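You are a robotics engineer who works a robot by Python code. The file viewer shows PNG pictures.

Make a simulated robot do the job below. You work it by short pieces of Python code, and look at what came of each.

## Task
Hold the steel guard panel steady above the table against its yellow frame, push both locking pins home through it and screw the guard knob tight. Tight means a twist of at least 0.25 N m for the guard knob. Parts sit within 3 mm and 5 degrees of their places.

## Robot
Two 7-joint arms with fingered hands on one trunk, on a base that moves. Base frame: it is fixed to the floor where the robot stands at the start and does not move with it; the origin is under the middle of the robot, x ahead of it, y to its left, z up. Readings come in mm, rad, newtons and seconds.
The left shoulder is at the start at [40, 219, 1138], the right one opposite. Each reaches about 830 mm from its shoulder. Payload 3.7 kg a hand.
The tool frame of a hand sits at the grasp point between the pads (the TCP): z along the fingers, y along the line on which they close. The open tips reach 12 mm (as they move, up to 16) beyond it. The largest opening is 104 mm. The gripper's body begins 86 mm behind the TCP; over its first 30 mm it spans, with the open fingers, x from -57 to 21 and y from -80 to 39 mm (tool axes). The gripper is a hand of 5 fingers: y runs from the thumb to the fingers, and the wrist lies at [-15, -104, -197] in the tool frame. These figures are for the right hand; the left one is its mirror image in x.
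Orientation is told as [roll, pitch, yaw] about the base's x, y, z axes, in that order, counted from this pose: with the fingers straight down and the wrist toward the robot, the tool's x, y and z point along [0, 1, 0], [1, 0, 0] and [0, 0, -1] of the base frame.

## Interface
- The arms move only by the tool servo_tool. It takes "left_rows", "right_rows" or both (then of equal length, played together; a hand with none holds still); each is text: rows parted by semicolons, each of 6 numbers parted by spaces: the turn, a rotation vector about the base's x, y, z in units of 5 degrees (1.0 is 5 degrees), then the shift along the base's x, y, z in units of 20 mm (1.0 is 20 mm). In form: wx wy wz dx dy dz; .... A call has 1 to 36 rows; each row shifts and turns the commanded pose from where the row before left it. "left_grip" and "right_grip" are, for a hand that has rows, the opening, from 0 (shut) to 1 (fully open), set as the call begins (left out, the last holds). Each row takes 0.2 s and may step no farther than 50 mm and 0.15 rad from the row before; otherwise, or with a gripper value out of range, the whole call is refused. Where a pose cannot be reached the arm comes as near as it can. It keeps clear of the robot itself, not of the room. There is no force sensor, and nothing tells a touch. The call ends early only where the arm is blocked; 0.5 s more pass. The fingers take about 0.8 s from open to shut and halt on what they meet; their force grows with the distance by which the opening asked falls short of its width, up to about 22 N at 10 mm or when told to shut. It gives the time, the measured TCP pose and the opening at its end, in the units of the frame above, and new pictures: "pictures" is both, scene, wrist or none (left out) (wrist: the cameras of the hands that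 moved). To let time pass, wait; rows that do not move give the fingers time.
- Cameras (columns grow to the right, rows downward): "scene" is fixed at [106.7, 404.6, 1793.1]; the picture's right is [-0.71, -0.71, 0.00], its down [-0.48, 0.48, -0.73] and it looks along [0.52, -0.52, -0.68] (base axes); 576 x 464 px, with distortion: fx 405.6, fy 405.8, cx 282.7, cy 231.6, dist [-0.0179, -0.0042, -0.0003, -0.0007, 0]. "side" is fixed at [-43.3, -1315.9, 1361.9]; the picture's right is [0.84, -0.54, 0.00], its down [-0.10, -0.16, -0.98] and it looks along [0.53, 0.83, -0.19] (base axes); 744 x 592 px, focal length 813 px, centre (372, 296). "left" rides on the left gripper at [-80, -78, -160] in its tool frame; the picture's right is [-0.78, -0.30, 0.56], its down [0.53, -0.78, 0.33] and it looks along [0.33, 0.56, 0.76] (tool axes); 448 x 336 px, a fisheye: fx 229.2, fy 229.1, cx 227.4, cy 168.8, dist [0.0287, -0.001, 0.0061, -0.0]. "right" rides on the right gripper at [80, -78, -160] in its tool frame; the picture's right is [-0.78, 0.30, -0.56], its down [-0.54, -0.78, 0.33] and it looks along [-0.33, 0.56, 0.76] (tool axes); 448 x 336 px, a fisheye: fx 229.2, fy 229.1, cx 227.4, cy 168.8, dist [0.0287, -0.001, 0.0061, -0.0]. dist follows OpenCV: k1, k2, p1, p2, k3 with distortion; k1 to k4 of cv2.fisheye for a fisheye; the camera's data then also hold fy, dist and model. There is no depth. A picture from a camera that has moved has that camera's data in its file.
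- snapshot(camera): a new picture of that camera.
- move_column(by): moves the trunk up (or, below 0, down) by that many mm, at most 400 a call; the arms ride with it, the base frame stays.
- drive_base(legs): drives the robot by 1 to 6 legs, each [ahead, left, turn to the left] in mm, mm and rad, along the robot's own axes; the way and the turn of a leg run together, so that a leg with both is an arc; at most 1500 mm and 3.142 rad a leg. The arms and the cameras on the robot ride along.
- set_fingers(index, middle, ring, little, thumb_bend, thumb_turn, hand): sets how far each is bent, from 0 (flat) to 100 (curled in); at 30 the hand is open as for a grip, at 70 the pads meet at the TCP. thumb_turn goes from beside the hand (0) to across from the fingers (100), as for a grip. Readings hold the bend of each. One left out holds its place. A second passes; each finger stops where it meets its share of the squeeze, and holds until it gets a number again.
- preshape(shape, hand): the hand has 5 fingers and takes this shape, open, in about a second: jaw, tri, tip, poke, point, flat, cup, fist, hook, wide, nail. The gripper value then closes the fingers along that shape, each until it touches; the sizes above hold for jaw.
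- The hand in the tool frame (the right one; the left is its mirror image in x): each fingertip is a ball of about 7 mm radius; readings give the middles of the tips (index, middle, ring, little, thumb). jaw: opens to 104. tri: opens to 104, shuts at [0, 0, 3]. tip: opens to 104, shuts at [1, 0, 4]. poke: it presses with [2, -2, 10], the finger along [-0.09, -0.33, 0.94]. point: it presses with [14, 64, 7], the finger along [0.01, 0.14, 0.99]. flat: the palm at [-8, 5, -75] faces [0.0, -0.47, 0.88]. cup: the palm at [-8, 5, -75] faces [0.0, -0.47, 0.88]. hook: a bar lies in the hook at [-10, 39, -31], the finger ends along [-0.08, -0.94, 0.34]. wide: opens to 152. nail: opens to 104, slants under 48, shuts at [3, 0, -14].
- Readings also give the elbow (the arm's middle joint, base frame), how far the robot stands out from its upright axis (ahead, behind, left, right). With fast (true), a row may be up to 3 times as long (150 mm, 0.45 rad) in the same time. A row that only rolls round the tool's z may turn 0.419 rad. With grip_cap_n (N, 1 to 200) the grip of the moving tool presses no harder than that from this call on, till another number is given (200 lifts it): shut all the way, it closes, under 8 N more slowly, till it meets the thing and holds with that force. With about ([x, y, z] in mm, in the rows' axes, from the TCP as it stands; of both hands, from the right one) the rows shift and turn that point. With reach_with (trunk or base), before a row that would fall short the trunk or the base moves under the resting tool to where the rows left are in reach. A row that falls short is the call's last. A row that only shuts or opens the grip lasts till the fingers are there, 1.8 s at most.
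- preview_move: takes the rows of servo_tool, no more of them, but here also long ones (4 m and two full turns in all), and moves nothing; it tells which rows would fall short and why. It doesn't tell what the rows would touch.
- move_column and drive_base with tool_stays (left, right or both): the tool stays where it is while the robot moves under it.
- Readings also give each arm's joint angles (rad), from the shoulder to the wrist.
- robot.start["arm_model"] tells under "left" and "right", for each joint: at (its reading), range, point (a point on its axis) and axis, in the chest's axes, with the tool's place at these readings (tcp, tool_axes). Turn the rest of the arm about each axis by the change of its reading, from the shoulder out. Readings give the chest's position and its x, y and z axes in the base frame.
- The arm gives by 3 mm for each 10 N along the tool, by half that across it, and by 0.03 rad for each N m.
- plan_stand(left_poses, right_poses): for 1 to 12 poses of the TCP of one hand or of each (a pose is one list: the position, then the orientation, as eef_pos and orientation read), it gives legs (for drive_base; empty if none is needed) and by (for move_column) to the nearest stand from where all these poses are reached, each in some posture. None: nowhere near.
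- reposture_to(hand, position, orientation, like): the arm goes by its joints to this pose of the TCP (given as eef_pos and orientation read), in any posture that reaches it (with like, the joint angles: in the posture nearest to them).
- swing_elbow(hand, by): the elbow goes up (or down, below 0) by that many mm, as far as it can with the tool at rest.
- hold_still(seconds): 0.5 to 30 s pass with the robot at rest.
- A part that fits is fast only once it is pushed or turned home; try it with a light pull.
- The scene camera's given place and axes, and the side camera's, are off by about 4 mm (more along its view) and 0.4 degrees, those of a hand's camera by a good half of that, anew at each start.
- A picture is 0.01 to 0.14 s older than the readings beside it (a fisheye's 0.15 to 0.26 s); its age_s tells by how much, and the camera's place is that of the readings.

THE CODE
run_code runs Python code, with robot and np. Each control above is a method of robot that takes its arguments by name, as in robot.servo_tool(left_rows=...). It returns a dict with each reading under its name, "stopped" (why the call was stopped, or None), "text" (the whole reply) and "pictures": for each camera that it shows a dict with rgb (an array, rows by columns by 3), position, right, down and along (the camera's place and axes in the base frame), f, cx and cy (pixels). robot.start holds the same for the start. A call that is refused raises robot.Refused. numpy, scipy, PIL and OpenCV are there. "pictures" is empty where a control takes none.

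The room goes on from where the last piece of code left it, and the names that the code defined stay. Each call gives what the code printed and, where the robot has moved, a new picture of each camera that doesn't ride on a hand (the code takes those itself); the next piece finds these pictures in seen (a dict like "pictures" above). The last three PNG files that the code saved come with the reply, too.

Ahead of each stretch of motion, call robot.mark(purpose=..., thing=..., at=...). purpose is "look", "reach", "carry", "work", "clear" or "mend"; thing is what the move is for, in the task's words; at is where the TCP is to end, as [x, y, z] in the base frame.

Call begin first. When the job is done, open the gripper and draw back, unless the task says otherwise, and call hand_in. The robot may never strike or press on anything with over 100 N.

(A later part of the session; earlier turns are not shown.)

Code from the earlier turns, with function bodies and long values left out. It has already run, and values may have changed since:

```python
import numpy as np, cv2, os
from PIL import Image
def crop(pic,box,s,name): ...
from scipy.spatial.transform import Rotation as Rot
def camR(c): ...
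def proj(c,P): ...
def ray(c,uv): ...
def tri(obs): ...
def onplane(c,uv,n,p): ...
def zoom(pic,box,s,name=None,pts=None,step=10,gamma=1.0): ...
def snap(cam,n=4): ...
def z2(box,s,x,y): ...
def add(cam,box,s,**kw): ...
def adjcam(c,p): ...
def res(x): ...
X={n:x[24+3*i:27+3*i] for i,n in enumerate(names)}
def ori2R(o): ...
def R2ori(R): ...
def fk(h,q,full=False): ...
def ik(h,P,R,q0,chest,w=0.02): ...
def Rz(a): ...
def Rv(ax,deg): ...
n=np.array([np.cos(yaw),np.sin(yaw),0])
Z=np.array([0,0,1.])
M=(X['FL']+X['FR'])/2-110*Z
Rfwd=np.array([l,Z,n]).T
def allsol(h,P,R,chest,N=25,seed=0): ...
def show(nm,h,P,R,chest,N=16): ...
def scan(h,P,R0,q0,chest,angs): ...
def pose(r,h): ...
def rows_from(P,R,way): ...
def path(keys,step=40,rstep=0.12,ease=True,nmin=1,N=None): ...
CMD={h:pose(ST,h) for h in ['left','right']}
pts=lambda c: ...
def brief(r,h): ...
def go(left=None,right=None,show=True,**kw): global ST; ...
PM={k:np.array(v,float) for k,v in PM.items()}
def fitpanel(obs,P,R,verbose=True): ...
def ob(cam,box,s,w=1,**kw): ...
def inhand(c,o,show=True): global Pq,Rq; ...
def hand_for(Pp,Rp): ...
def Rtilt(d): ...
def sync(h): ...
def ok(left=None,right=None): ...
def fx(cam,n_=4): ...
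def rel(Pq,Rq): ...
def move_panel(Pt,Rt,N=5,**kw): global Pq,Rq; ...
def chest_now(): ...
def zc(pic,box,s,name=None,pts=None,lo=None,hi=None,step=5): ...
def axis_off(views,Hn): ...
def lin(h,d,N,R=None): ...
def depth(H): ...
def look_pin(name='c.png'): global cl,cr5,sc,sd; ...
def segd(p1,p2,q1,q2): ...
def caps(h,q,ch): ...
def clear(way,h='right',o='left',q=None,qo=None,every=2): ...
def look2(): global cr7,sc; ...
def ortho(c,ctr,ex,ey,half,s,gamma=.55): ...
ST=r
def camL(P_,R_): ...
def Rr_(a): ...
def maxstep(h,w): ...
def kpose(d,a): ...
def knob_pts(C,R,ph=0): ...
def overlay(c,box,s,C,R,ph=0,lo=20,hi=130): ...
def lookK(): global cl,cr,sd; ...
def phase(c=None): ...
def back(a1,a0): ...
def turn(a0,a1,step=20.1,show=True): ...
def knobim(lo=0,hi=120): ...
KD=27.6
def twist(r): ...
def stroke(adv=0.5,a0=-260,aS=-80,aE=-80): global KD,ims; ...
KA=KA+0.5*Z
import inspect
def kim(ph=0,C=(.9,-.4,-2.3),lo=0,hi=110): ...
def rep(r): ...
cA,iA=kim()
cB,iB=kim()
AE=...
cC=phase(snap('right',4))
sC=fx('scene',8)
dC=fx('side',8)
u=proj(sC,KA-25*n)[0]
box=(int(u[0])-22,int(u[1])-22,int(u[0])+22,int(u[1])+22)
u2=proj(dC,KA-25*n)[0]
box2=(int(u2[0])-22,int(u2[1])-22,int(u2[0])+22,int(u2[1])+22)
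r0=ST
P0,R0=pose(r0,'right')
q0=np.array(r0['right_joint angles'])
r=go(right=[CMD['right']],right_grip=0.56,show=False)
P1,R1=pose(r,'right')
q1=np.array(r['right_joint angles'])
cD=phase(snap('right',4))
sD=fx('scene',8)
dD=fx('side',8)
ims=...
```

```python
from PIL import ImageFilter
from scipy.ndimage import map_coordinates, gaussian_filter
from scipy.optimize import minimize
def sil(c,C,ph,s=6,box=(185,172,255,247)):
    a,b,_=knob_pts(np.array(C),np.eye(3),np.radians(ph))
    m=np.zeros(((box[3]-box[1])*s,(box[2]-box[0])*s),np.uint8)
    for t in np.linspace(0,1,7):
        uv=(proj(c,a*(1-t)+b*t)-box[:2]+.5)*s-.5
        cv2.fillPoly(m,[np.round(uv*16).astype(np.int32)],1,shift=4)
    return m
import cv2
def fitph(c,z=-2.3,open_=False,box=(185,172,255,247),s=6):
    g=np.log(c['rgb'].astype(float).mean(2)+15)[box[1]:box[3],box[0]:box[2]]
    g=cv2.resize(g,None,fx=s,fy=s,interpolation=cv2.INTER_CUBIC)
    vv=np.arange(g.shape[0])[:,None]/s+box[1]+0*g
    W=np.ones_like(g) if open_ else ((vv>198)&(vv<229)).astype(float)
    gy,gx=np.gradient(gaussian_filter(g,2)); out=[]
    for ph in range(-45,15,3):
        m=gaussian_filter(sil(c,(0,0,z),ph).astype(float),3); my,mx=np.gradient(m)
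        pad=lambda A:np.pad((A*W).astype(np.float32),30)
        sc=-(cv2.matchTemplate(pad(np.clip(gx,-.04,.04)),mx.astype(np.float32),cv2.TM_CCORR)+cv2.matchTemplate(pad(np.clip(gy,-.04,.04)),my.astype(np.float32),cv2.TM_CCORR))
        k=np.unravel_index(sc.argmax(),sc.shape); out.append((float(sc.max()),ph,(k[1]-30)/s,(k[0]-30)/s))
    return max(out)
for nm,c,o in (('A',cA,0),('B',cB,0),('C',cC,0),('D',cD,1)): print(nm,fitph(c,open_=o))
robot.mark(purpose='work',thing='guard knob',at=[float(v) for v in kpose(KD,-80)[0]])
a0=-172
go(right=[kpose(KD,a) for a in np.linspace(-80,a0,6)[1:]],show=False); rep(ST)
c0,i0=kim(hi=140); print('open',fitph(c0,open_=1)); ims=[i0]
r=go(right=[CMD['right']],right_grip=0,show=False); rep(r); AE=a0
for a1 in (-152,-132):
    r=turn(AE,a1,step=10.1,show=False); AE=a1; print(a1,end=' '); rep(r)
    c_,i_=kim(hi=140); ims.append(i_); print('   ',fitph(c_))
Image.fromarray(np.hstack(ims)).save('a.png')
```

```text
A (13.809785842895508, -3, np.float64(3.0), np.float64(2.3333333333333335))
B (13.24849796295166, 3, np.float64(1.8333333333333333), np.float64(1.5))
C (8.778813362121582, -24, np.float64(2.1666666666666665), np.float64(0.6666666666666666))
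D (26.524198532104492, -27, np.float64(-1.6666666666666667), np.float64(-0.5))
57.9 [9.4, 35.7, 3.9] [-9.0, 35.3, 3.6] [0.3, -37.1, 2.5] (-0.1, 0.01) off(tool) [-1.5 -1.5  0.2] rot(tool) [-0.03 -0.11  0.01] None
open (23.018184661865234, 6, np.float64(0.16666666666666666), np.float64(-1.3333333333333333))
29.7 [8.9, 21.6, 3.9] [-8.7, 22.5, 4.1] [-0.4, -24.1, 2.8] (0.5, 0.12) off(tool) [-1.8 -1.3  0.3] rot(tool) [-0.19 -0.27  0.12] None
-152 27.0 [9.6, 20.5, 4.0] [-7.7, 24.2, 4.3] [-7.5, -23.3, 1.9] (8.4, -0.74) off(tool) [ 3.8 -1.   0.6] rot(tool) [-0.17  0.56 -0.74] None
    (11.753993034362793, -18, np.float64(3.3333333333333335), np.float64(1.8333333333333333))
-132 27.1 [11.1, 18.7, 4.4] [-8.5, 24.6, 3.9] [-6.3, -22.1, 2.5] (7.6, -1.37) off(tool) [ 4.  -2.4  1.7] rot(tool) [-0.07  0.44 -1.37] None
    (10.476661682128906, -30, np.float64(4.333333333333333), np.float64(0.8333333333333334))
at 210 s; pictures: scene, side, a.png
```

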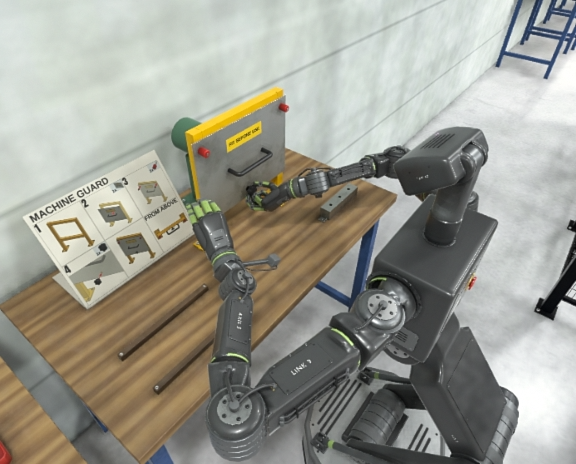

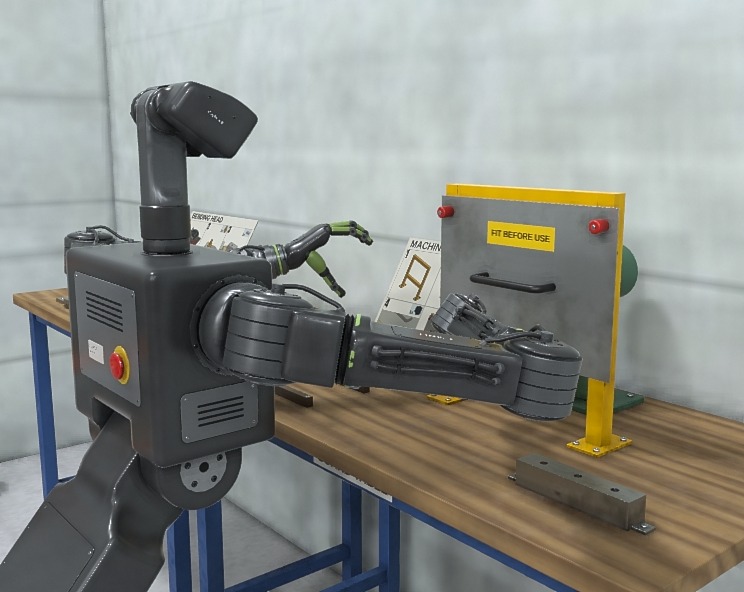

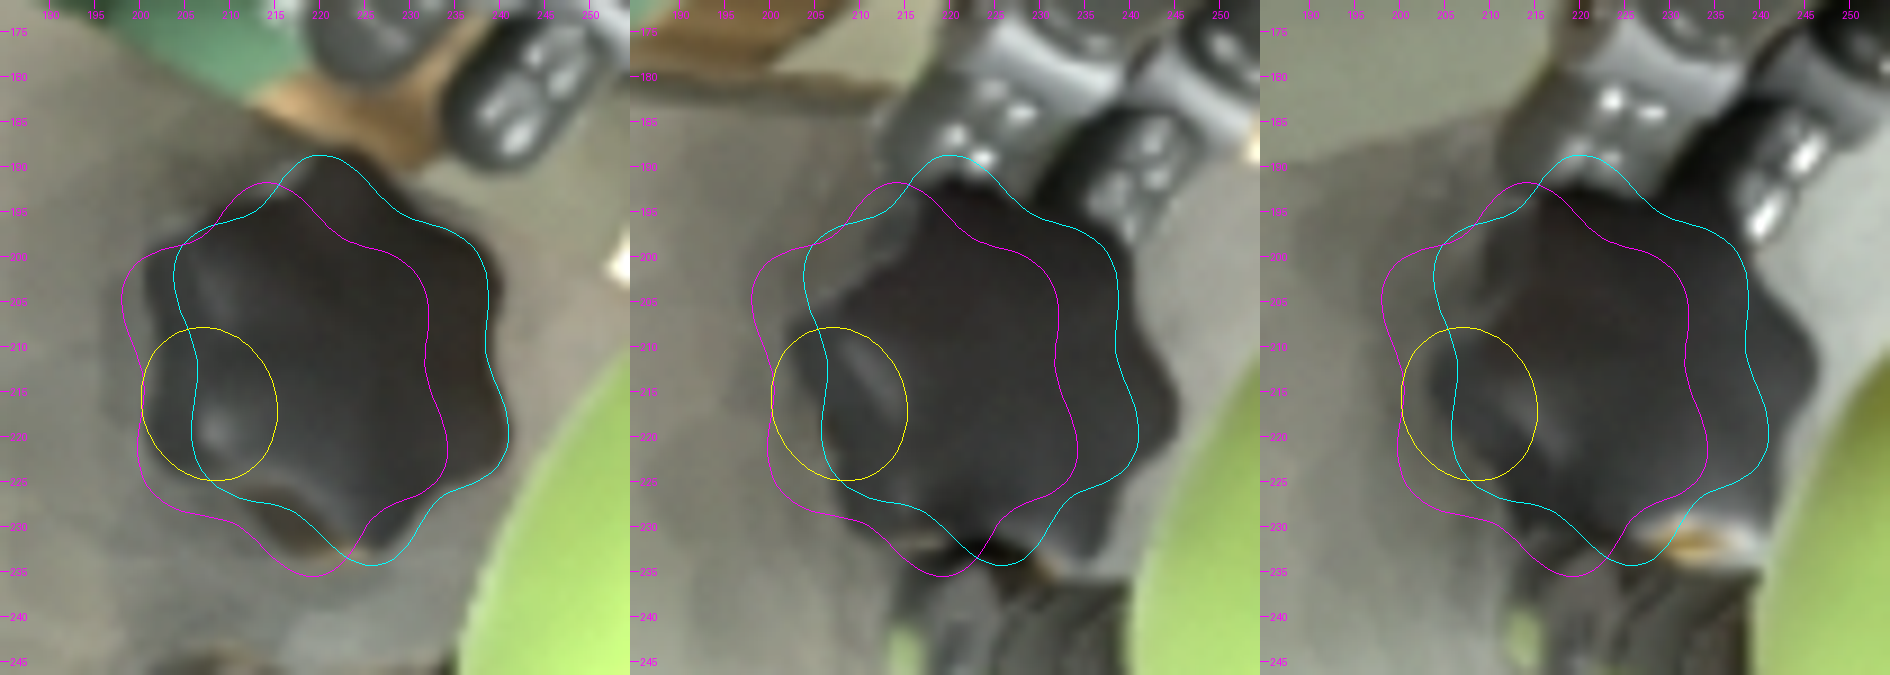

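```python
ims=[]
for a1 in (-122,-112,-102):
    r=turn(AE,a1,step=5.1,show=False); AE=a1; print(a1,end=' '); rep(r)
    c_,i_=kim(hi=140); ims.append(i_); f=fitph(c_); print('   ',f,'knob turned',(f[1]+a1+172-6+30)%60-30)
    off=np.linalg.norm(pose(r,'right')[0]-CMD['right'][0])
    if off>7 or r['stopped']: break
Image.fromarray(np.hstack(ims)).save('a.png')
```

```text
-122 26.5 [11.1, 18.7, 4.4] [-8.8, 23.8, 4.2] [-6.3, -22.1, 2.5] (7.4, -1.58) off(tool) [ 4.  -2.2  0.8] rot(tool) [ 0.02  0.51 -1.58] None
    (10.113123893737793, -27, np.float64(4.166666666666667), np.float64(0.16666666666666666)) knob turned 17
-112 26.4 [11.1, 18.7, 4.4] [-8.8, 23.8, 4.2] [-6.3, -22.1, 2.5] (7.4, -1.72) off(tool) [ 3.7 -2.4  0.2] rot(tool) [ 0.23  0.54 -1.72] None
    (10.285782814025879, -30, np.float64(4.333333333333333), np.float64(0.16666666666666666)) knob turned 24
-102 20.8 [9.4, 12.0, 2.3] [-9.7, 21.1, 3.8] [14.4, -0.7, -3.4] (-14.6, -0.6) off(tool) [9.2 3.2 0.9] rot(tool) [ 0.08  1.09 -0.6 ] None
    (7.375498294830322, -21, np.float64(-1.0), np.float64(-5.0)) knob turned -17
at 212 s; pictures: scene, side, a.png
```

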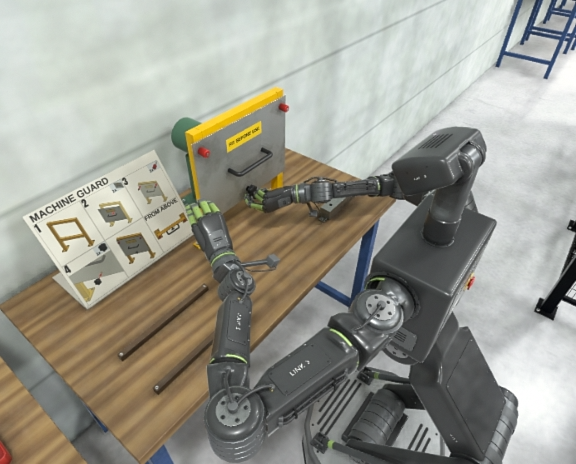

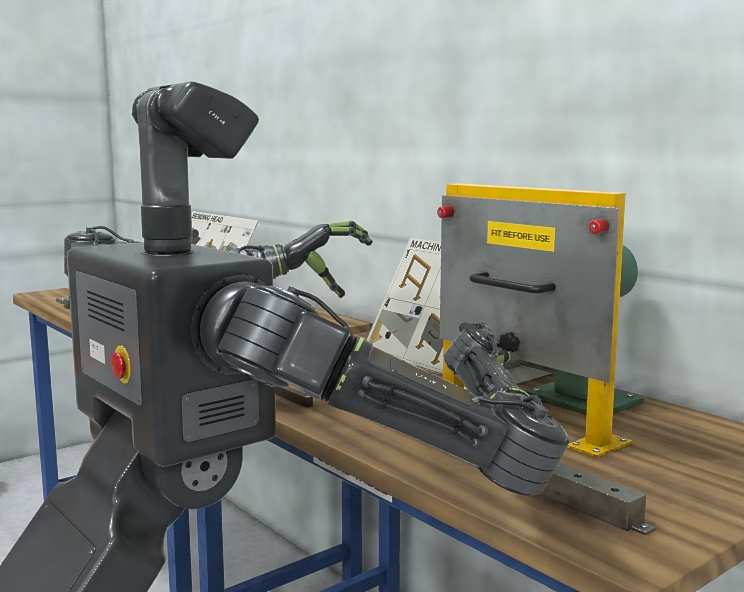

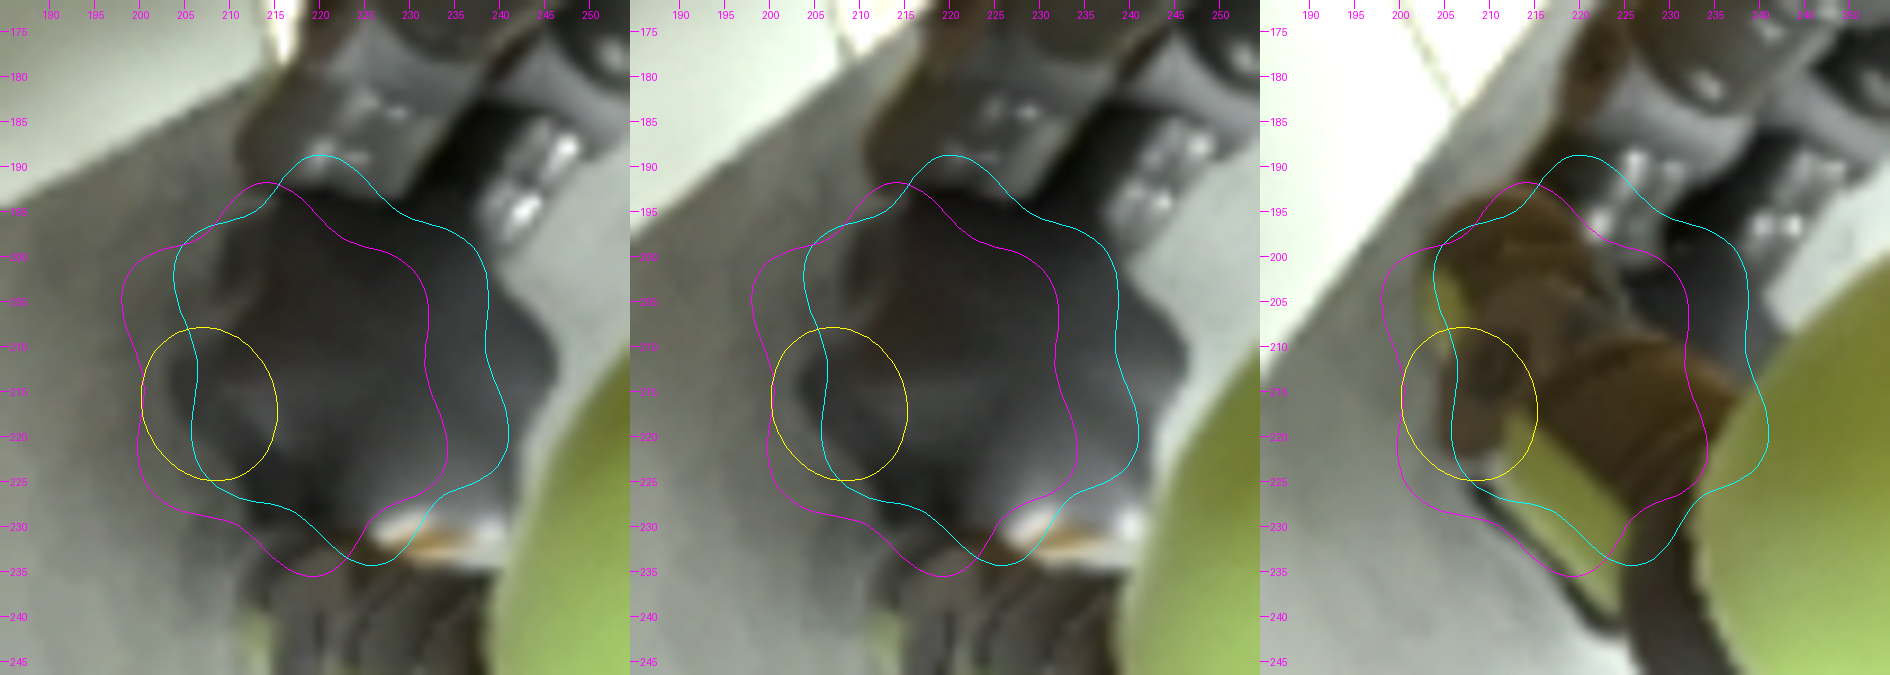

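```python
dE=fx('side',8); sE=fx('scene',8)
print(ST['right_bend'],ST['right_elbow'])
Pc,Rc=CMD['right']; xt=Rc[:,0]
P1=Pc+13*xt-14*n
robot.mark(purpose='clear',thing='guard knob',at=[float(v) for v in Pc+6*xt-40*n])
r=robot.set_fingers(index=46,middle=46,hand='right'); ST=r; rep(r); print(r['right_bend'])
r=go(right=[(Pc+7*xt-3*n,Rc),(Pc+12*xt-8*n,Rc),(P1,Rc)],show=False); rep(r)
r=go(right=[(Pc+11*xt-26*n,Rc),(Pc+6*xt-40*n,Rc)],right_grip=0.6,show=False); rep(r); print(r['right_elbow'])
dF=fx('side',8); sF=fx('scene',8); cF=snap('right',5)
Image.fromarray(np.hstack([np.array(zc(s,box2,14,lo=0,hi=160)) for s in (dD,dE,dF)])).save('a.png')
Image.fromarray(np.hstack([np.array(zc(s,box,14,lo=0,hi=160)) for s in (sD,sE,sF)])).save('b.png')
Image.fromarray(cF['rgb']).resize((1344,1008),Image.BICUBIC).save('c.png')
```

```text
[68.0, 60.0, 100.0, 100.0, 62.0, 94.0] [585.9, -656.2, 1008.4]
22.7 [9.6, 36.8, 0.2] [-8.4, 37.8, 3.4] [22.3, 2.3, -7.2] (-21.7, 0.08) off(tool) [-0.3 -1.6 -2.4] rot(tool) [0.13 0.07 0.08] None
[48.0, 47.0, 100.0, 100.0, 86.0, 90.0]
24.1 [5.4, 38.1, 3.5] [-10.3, 38.6, 4.3] [14.5, 1.2, -5.2] (-16.9, -0.03) off(tool) [-2.1 -0.1  0.4] rot(tool) [ 0.3   0.05 -0.03] None
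62.5 [9.5, 37.6, 3.5] [-9.3, 37.8, 3.6] [0.1, -38.9, 3.5] (-0.0, -0.03) off(tool) [-2.7 -0.6  0.5] rot(tool) [ 0.3   0.17 -0.03] None
[566.3, -670.2, 997.9]
at 216 s; pictures: scene, side, a.png, b.png, c.png
```

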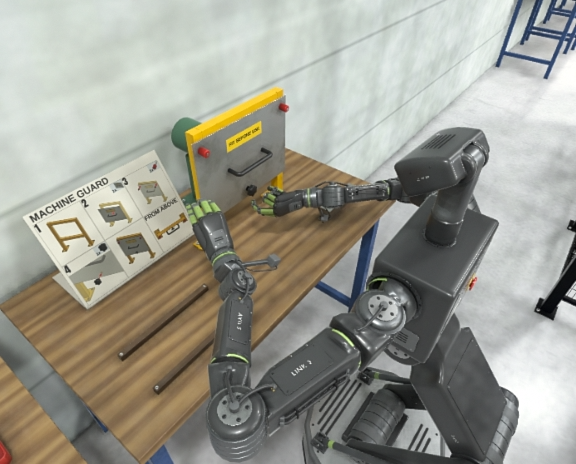

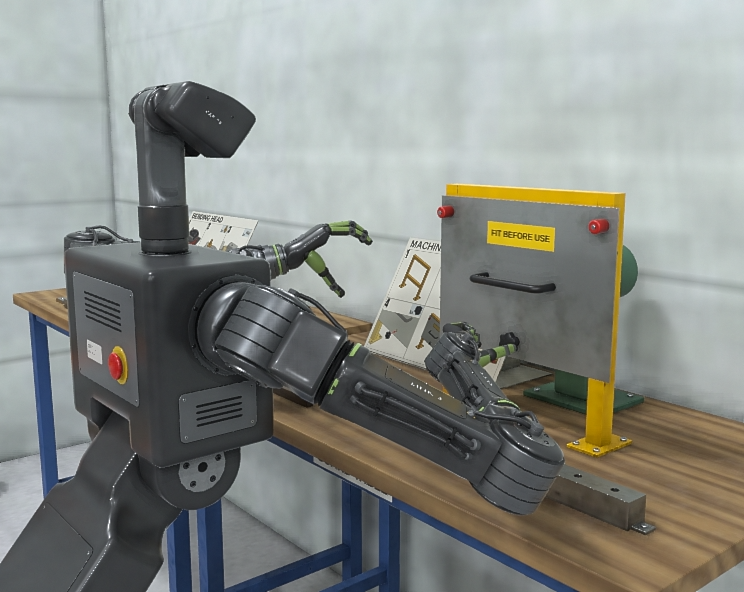

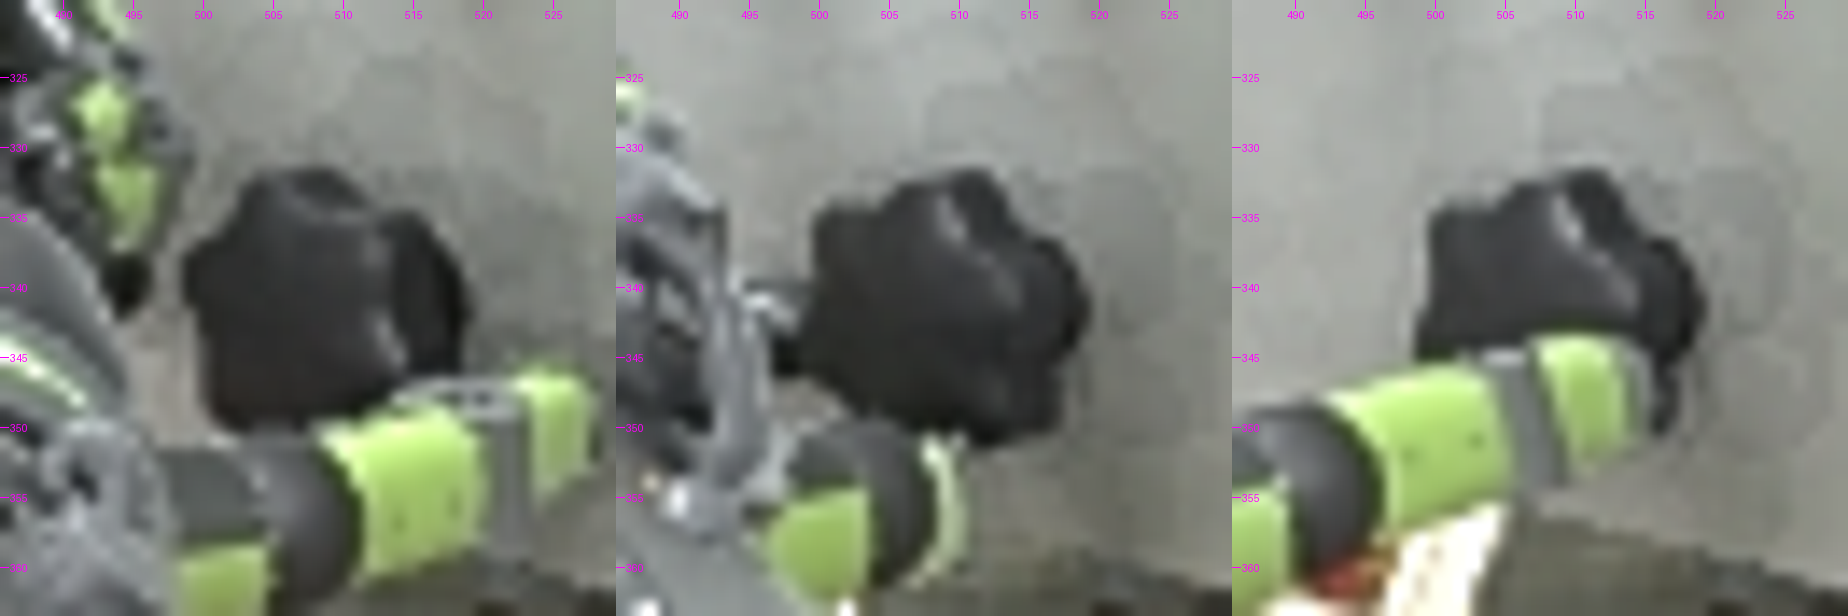

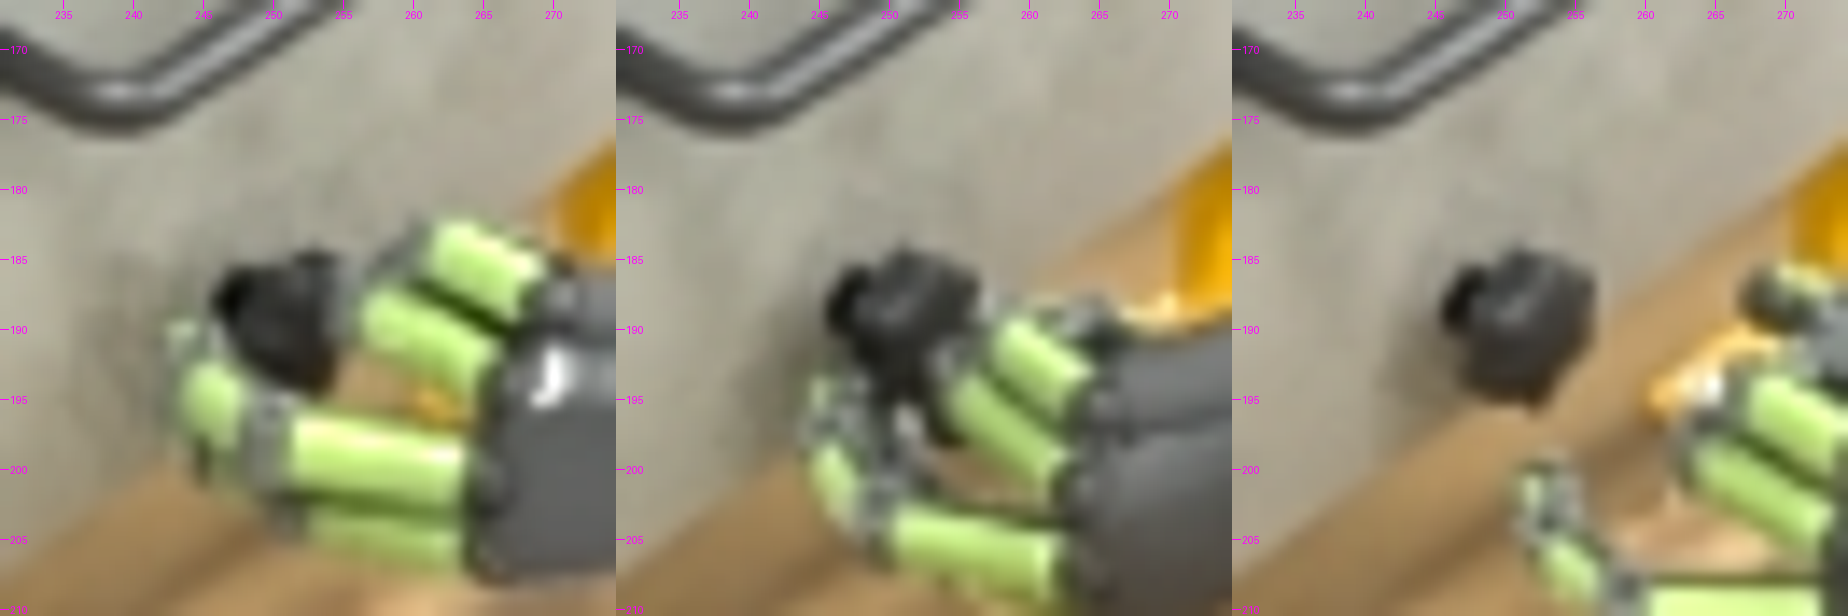

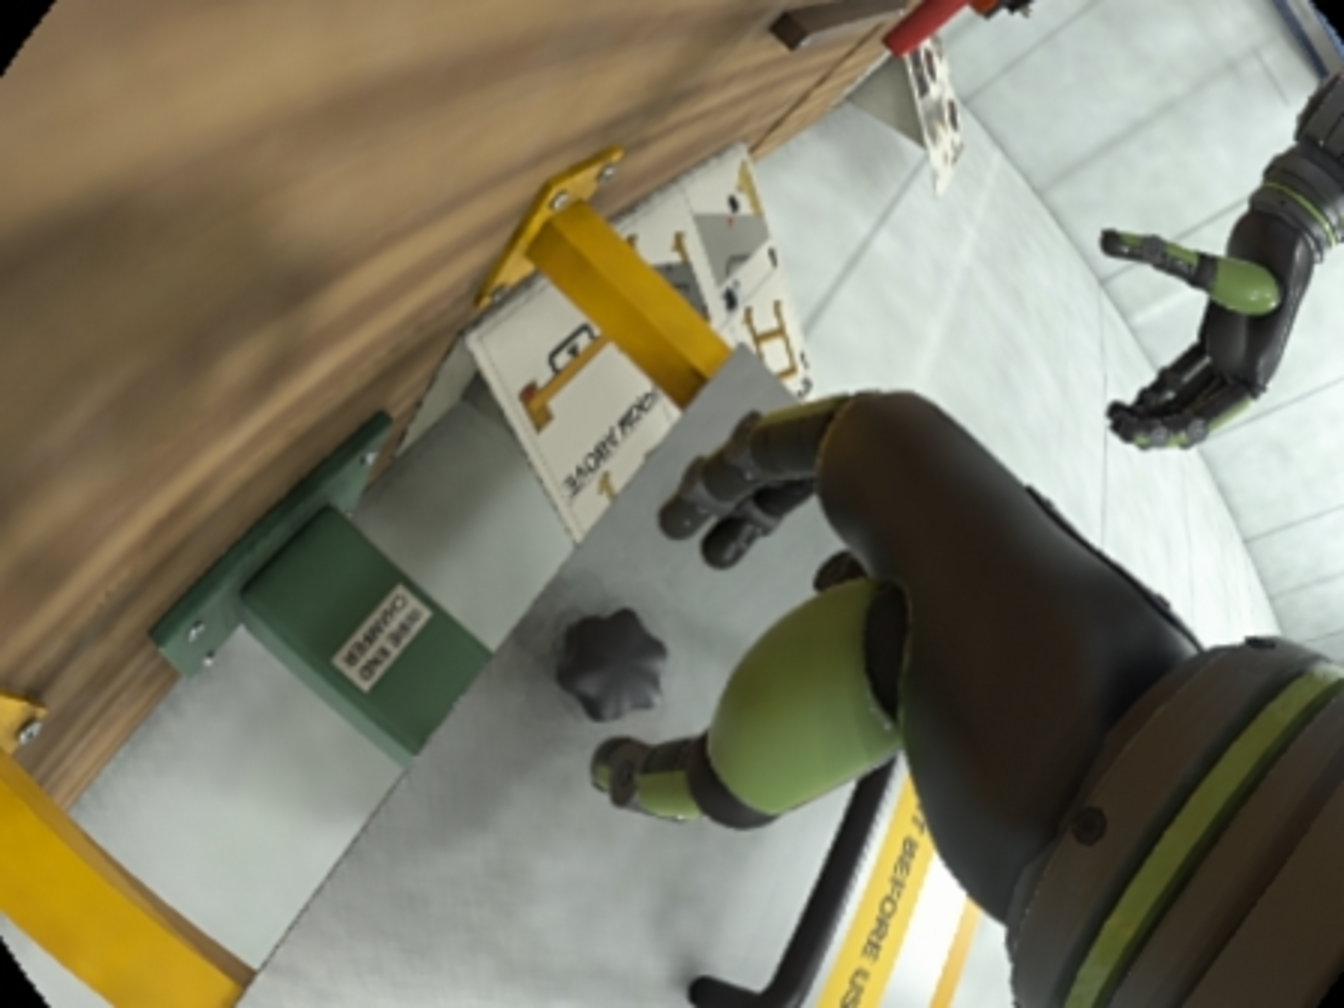

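```python
Pn,Rn=CMD['right']
W=[(Pn+t*(-75*n+30*Z),Rn) for t in (0.2,0.5,0.8,1.0)]
print(ok(right=W))
robot.mark(purpose='clear',thing='guard knob',at=[float(v) for v in W[-1][0]])
r=go(right=W); print(r['right_elbow'])
dG=fx('side',10); sG=fx('scene',10)
zoom(dG,(425,170,650,400),5,'a.png',step=20); zoom(sG,(170,75,310,240),7,'b.png',step=20)
```

```text
True
right t 217.6 stop None pos [799.1, -293.6, 1034.9] ori [-1.569, 0.21, 1.68] open 62.5 tri
   bend [46.0, 46.0, 95.0, 96.0, 46.0, 100.0] tips [[9.5, 37.6, 3.5], [-9.3, 37.8, 3.6], [-24.8, -6.9, -54.9], [-36.3, -8.3, -60.7], [0.1, -38.9, 3.5]]
   q [0.86, 0.845, -1.042, 2.325, 0.124, -0.777, -0.707] elbow [551.0, -693.3, 1001.8] chest [287.4, -274.5, 1139.3]
   err [-0.1 -0.2  1.2] [-0.04  0.1  -0.32]
[551.0, -693.3, 1001.8]
at 218 s; pictures: scene, side, a.png, b.png
```

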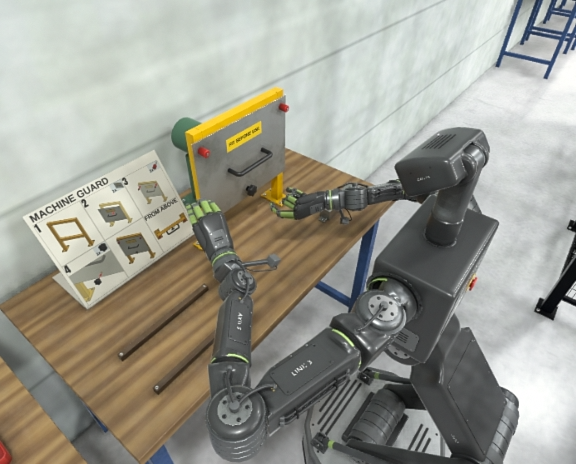

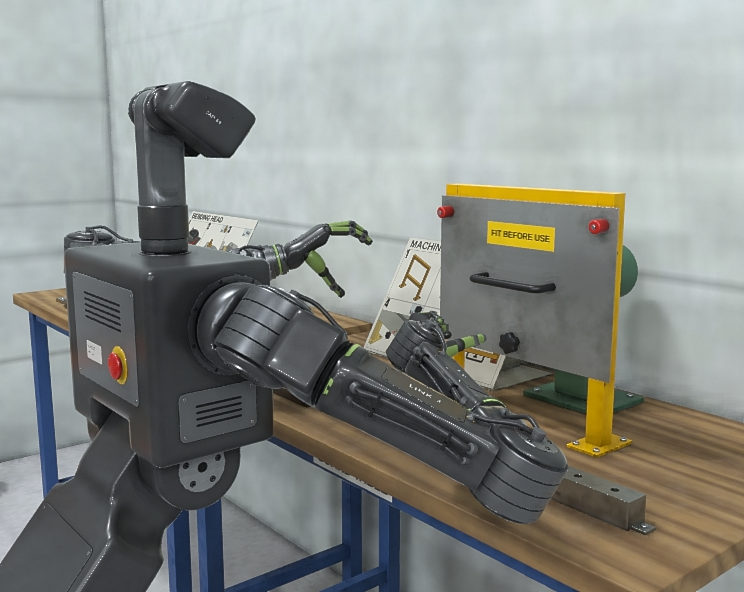

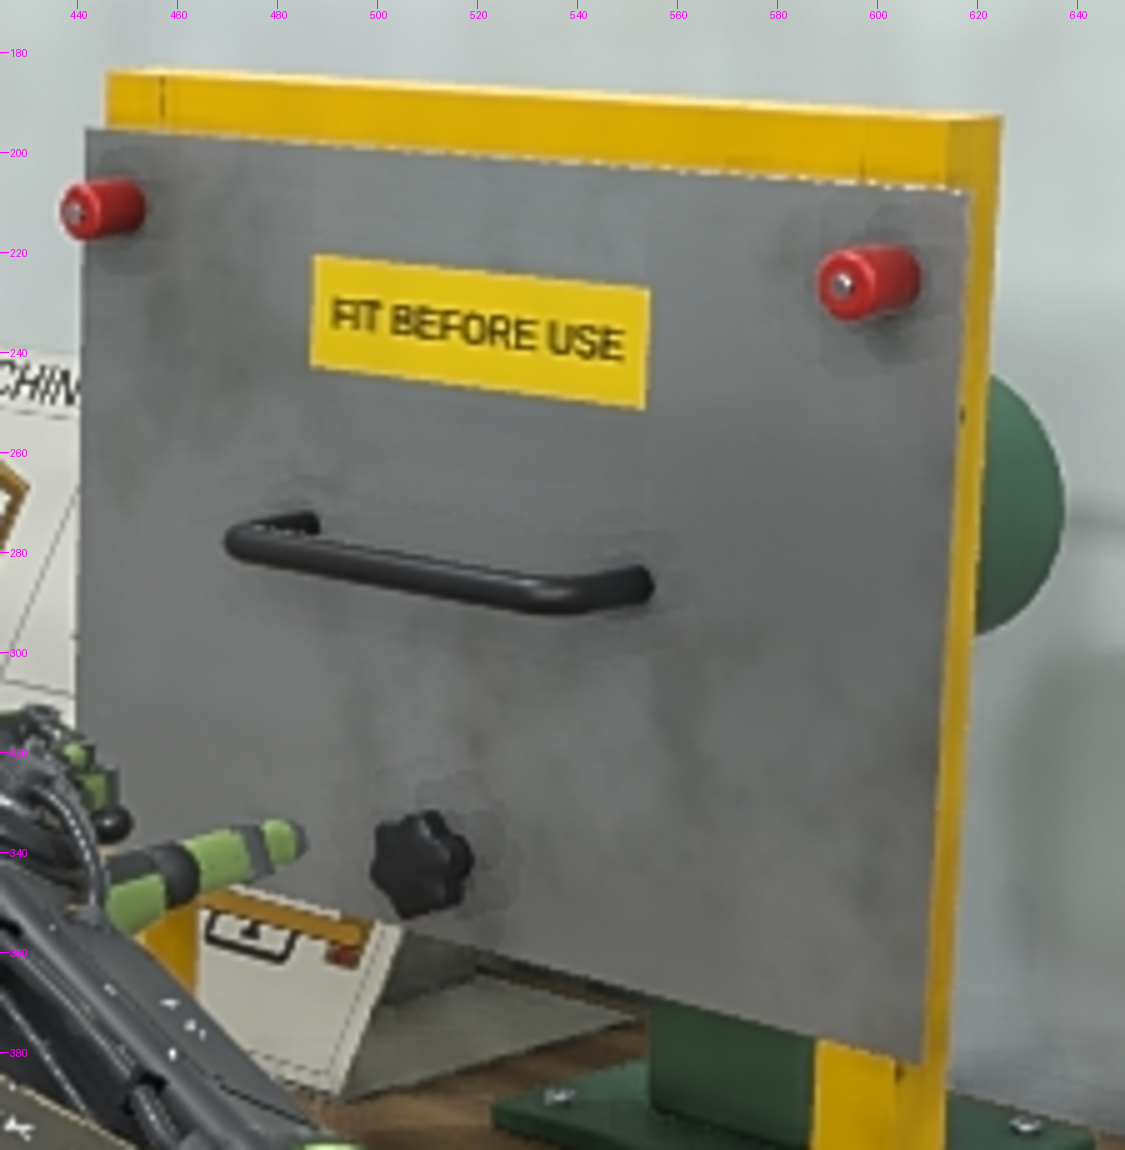

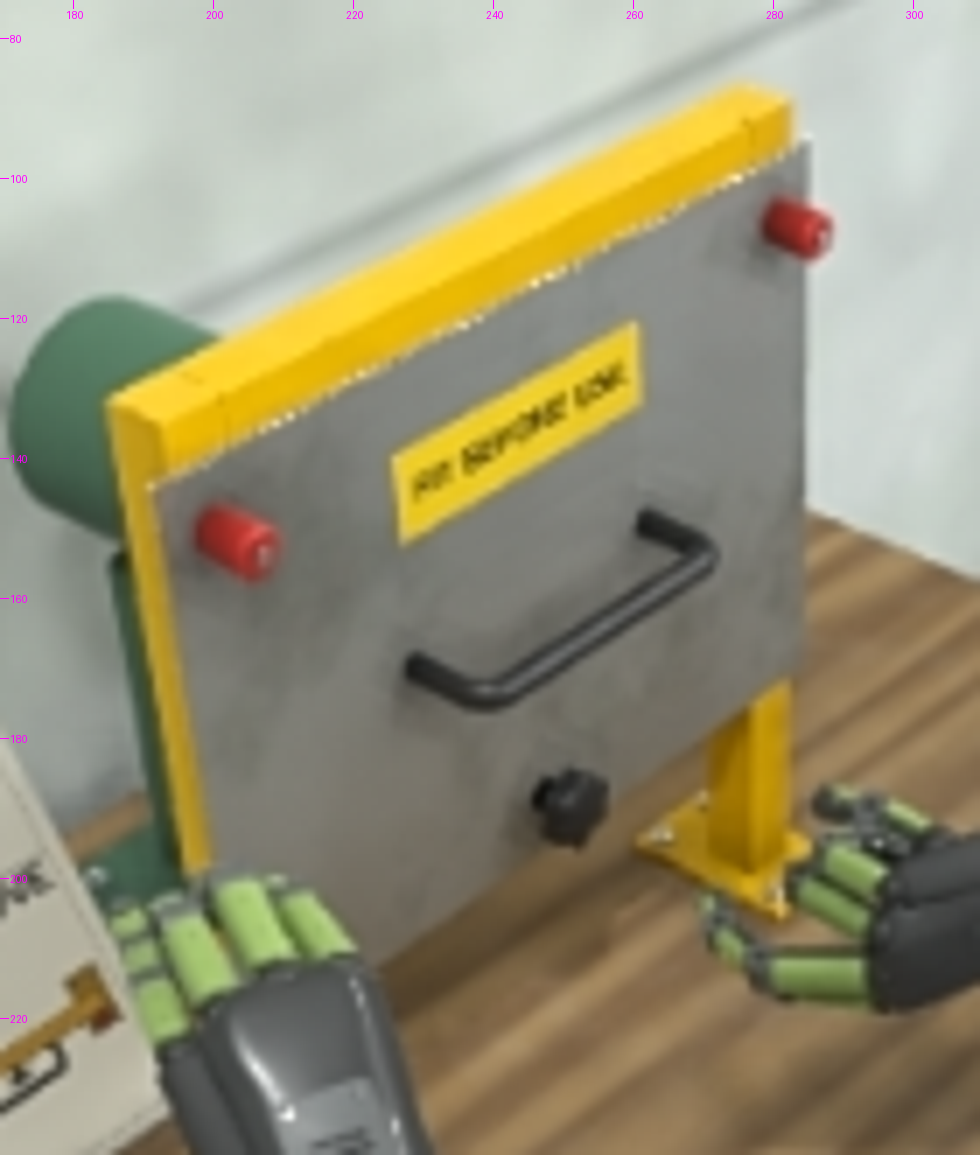

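```python
print({k:np.round(v,1).tolist() for k,v in PM.items()})
cL=snap('left',6); cR=snap('right',6)
Image.fromarray(np.hstack([cL['rgb'],cR['rgb']])).resize((1792,672),Image.BICUBIC).save('c.png')
rows=[]
for c in (dG,sG):
    row=[]
    for k in ('FL','FR'):
        pts=[proj(c,X[k]-2*Z-d*n)[0] for d in (0,2,10,20,30)]
        u=pts[2]; b=(int(u[0])-20,int(u[1])-20,int(u[0])+20,int(u[1])+20)
        row.append(np.array(zoom(c,b,12,pts=pts,step=5)))
    rows.append(np.hstack(row))
Image.fromarray(np.vstack(rows)).save('a.png')
ks=[k for k in PM]
i1=zoom(dG,(425,170,650,400),4,pts=[proj(dG,M+Rfwd@PM[k])[0] for k in ks],step=20)
i2=zoom(sG,(170,75,308,228),6,pts=[proj(sG,M+Rfwd@PM[k])[0] for k in ks],step=20)
im=Image.new('RGB',(i1.width+i2.width,920)); im.paste(i1,(0,0)); im.paste(i2,(i1.width,0)); im.save('b.png')
```

```text
{'PL': [170.0, 110.0, 0.0], 'PR': [-170.0, 110.0, 0.0], 'PK': [0.0, -110.0, 0.0], 'cTL': [195.0, 140.0, 0.0], 'cTR': [-195.0, 140.0, 0.0], 'cBL': [195.0, -140.0, 0.0], 'cBR': [-195.0, -140.0, 0.0], 'hL': [75.0, 0.0, 0.0], 'hR': [-75.0, 0.0, 0.0], 'lTL': [75.1, 101.0, 0.0], 'lTR': [-75.7, 101.1, 0.0], 'lBR': [-75.1, 61.1, 0.0], 'lBL': [74.7, 60.9, 0.0]}
at 218 s; pictures: c.png, a.png, b.png
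```

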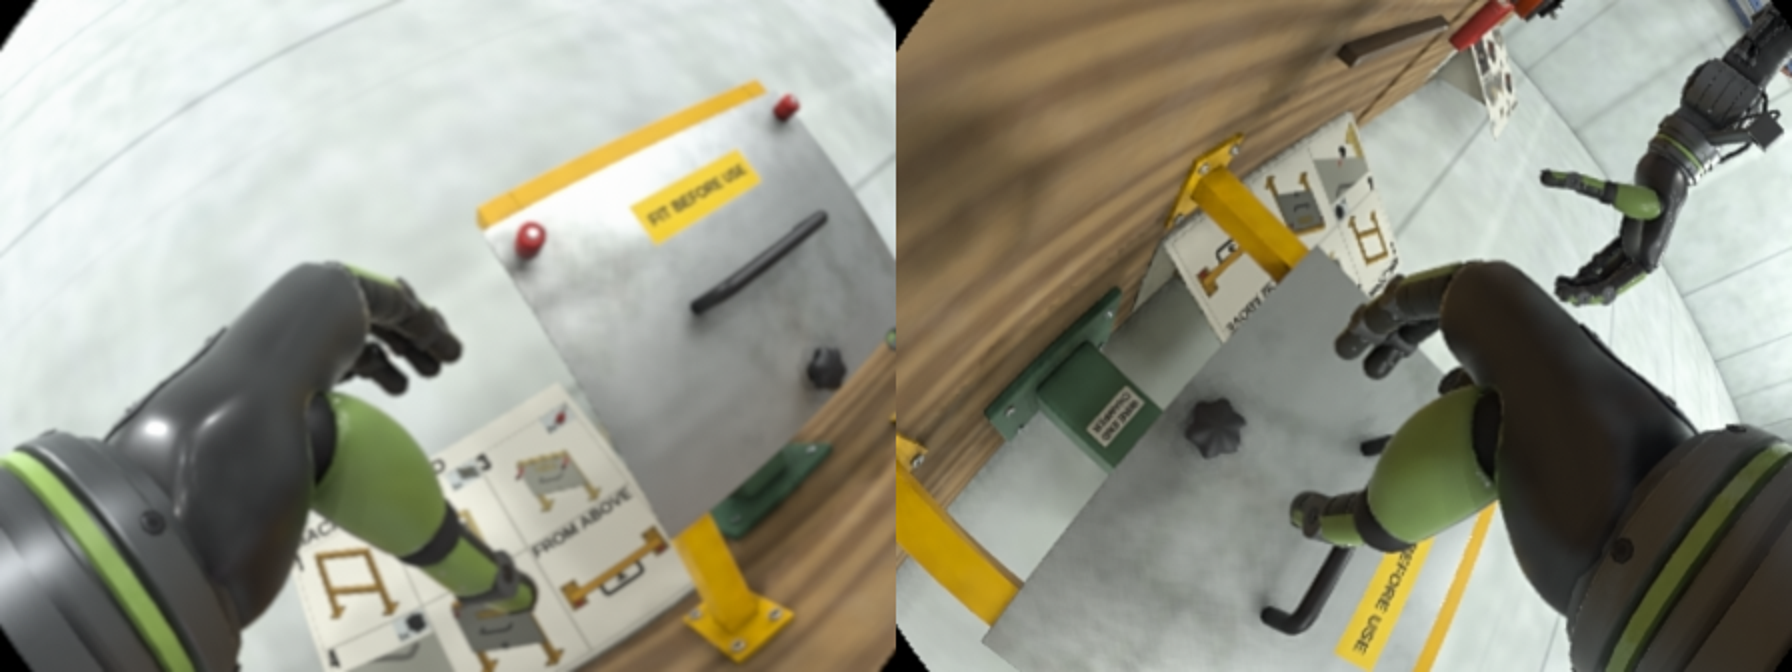

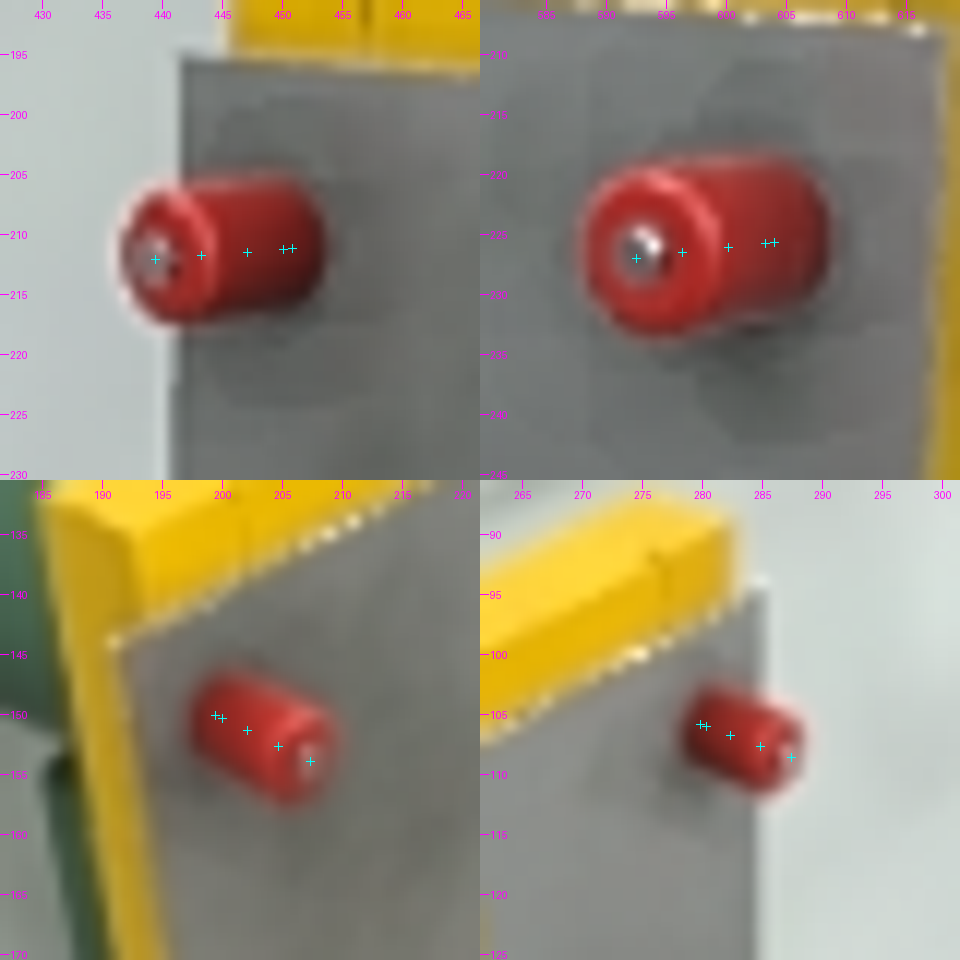

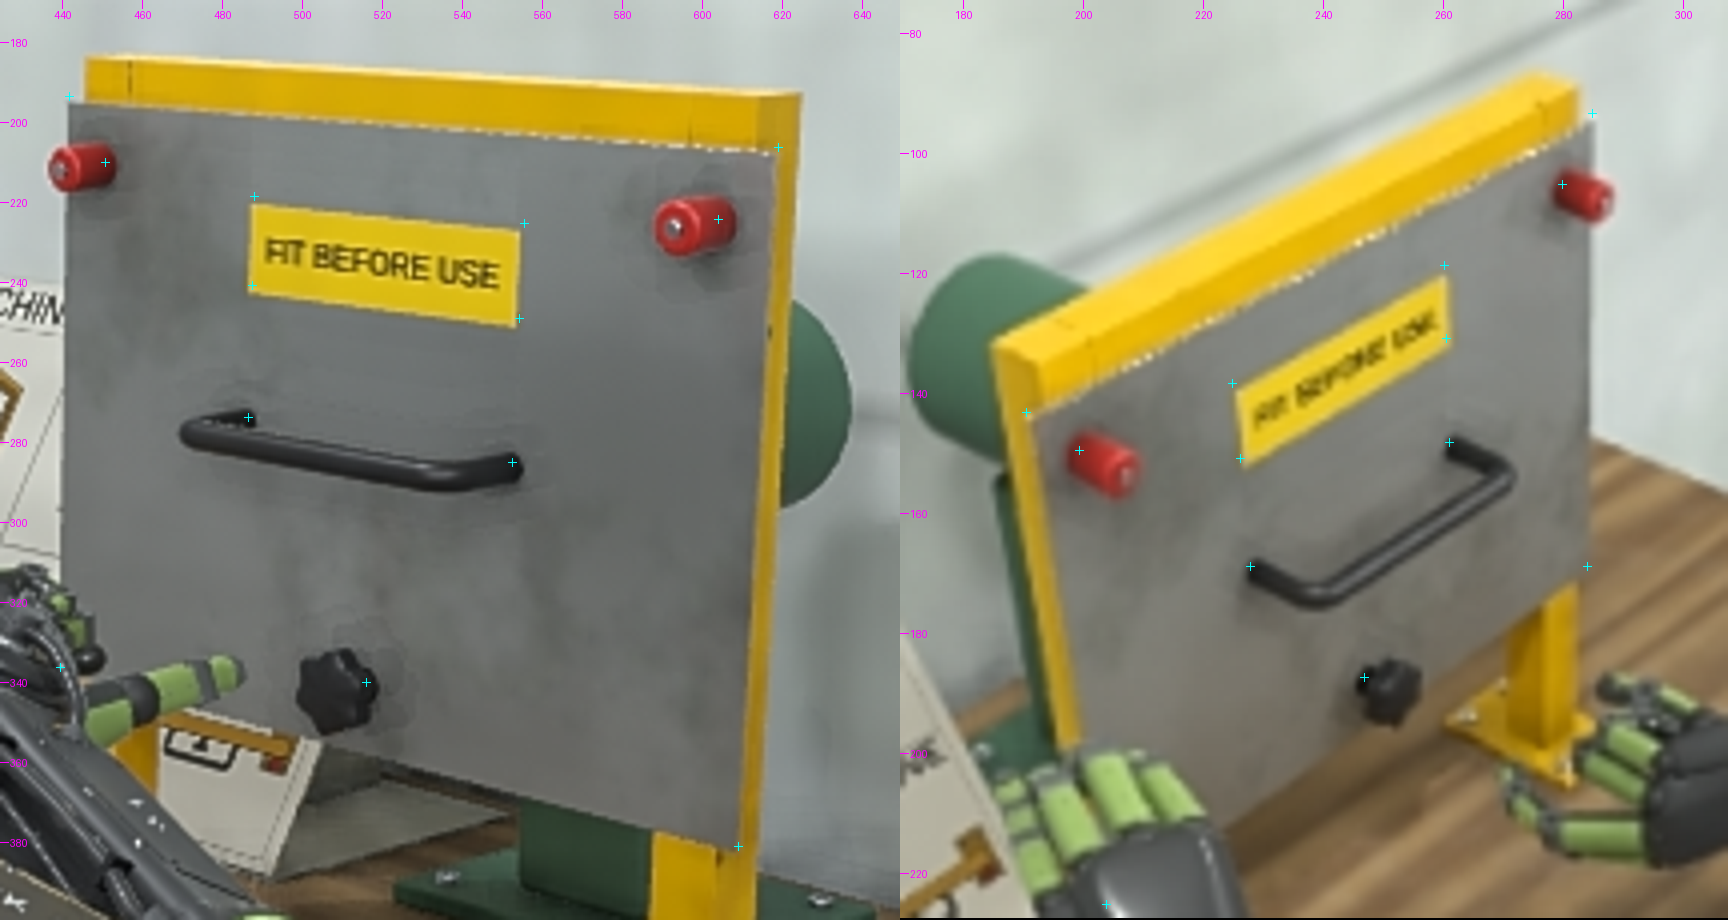

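```python
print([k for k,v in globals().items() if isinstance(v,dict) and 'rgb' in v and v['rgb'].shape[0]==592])
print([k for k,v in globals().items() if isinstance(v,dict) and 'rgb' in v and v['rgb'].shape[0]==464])
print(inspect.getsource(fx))
print({k:np.round(v,1).tolist() for k,v in X.items()}, M)
d0=dict(dG); d0['rgb']=robot.start['pictures']['side']['rgb']
s0=dict(sG); s0['rgb']=robot.start['pictures']['scene']['rgb']
rows=[]
for c in (d0,dG):
    row=[]
    for k in ('FL','FR','FK'):
        u=proj(c,X[k])[0]; b=(int(u[0])-18,int(u[1])-30,int(u[0])+22,int(u[1])+10)
        row.append(np.array(zoom(c,b,13,pts=[u],step=5)))
    rows.append(np.hstack(row))
Image.fromarray(np.vstack(rows)).save('a.png')
```

```text
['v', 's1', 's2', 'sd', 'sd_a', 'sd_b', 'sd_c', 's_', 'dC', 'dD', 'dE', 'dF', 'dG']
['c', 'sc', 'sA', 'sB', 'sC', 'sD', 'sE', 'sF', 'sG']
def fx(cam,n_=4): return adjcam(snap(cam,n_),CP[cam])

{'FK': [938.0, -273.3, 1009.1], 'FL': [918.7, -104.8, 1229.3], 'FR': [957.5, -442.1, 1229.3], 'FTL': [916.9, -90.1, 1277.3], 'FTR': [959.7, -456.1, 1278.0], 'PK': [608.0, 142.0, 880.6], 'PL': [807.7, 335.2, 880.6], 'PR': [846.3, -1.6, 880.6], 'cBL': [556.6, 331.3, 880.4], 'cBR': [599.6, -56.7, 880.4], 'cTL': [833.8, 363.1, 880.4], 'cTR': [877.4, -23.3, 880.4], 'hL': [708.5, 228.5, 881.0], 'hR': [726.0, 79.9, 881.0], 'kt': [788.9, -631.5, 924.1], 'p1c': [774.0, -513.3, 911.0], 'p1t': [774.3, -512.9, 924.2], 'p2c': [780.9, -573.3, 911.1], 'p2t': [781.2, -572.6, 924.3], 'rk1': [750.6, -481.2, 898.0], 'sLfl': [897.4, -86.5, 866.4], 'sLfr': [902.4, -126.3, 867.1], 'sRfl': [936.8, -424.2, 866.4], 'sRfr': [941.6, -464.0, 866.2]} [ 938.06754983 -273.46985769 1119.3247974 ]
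at 218 s; pictures: a.png
```

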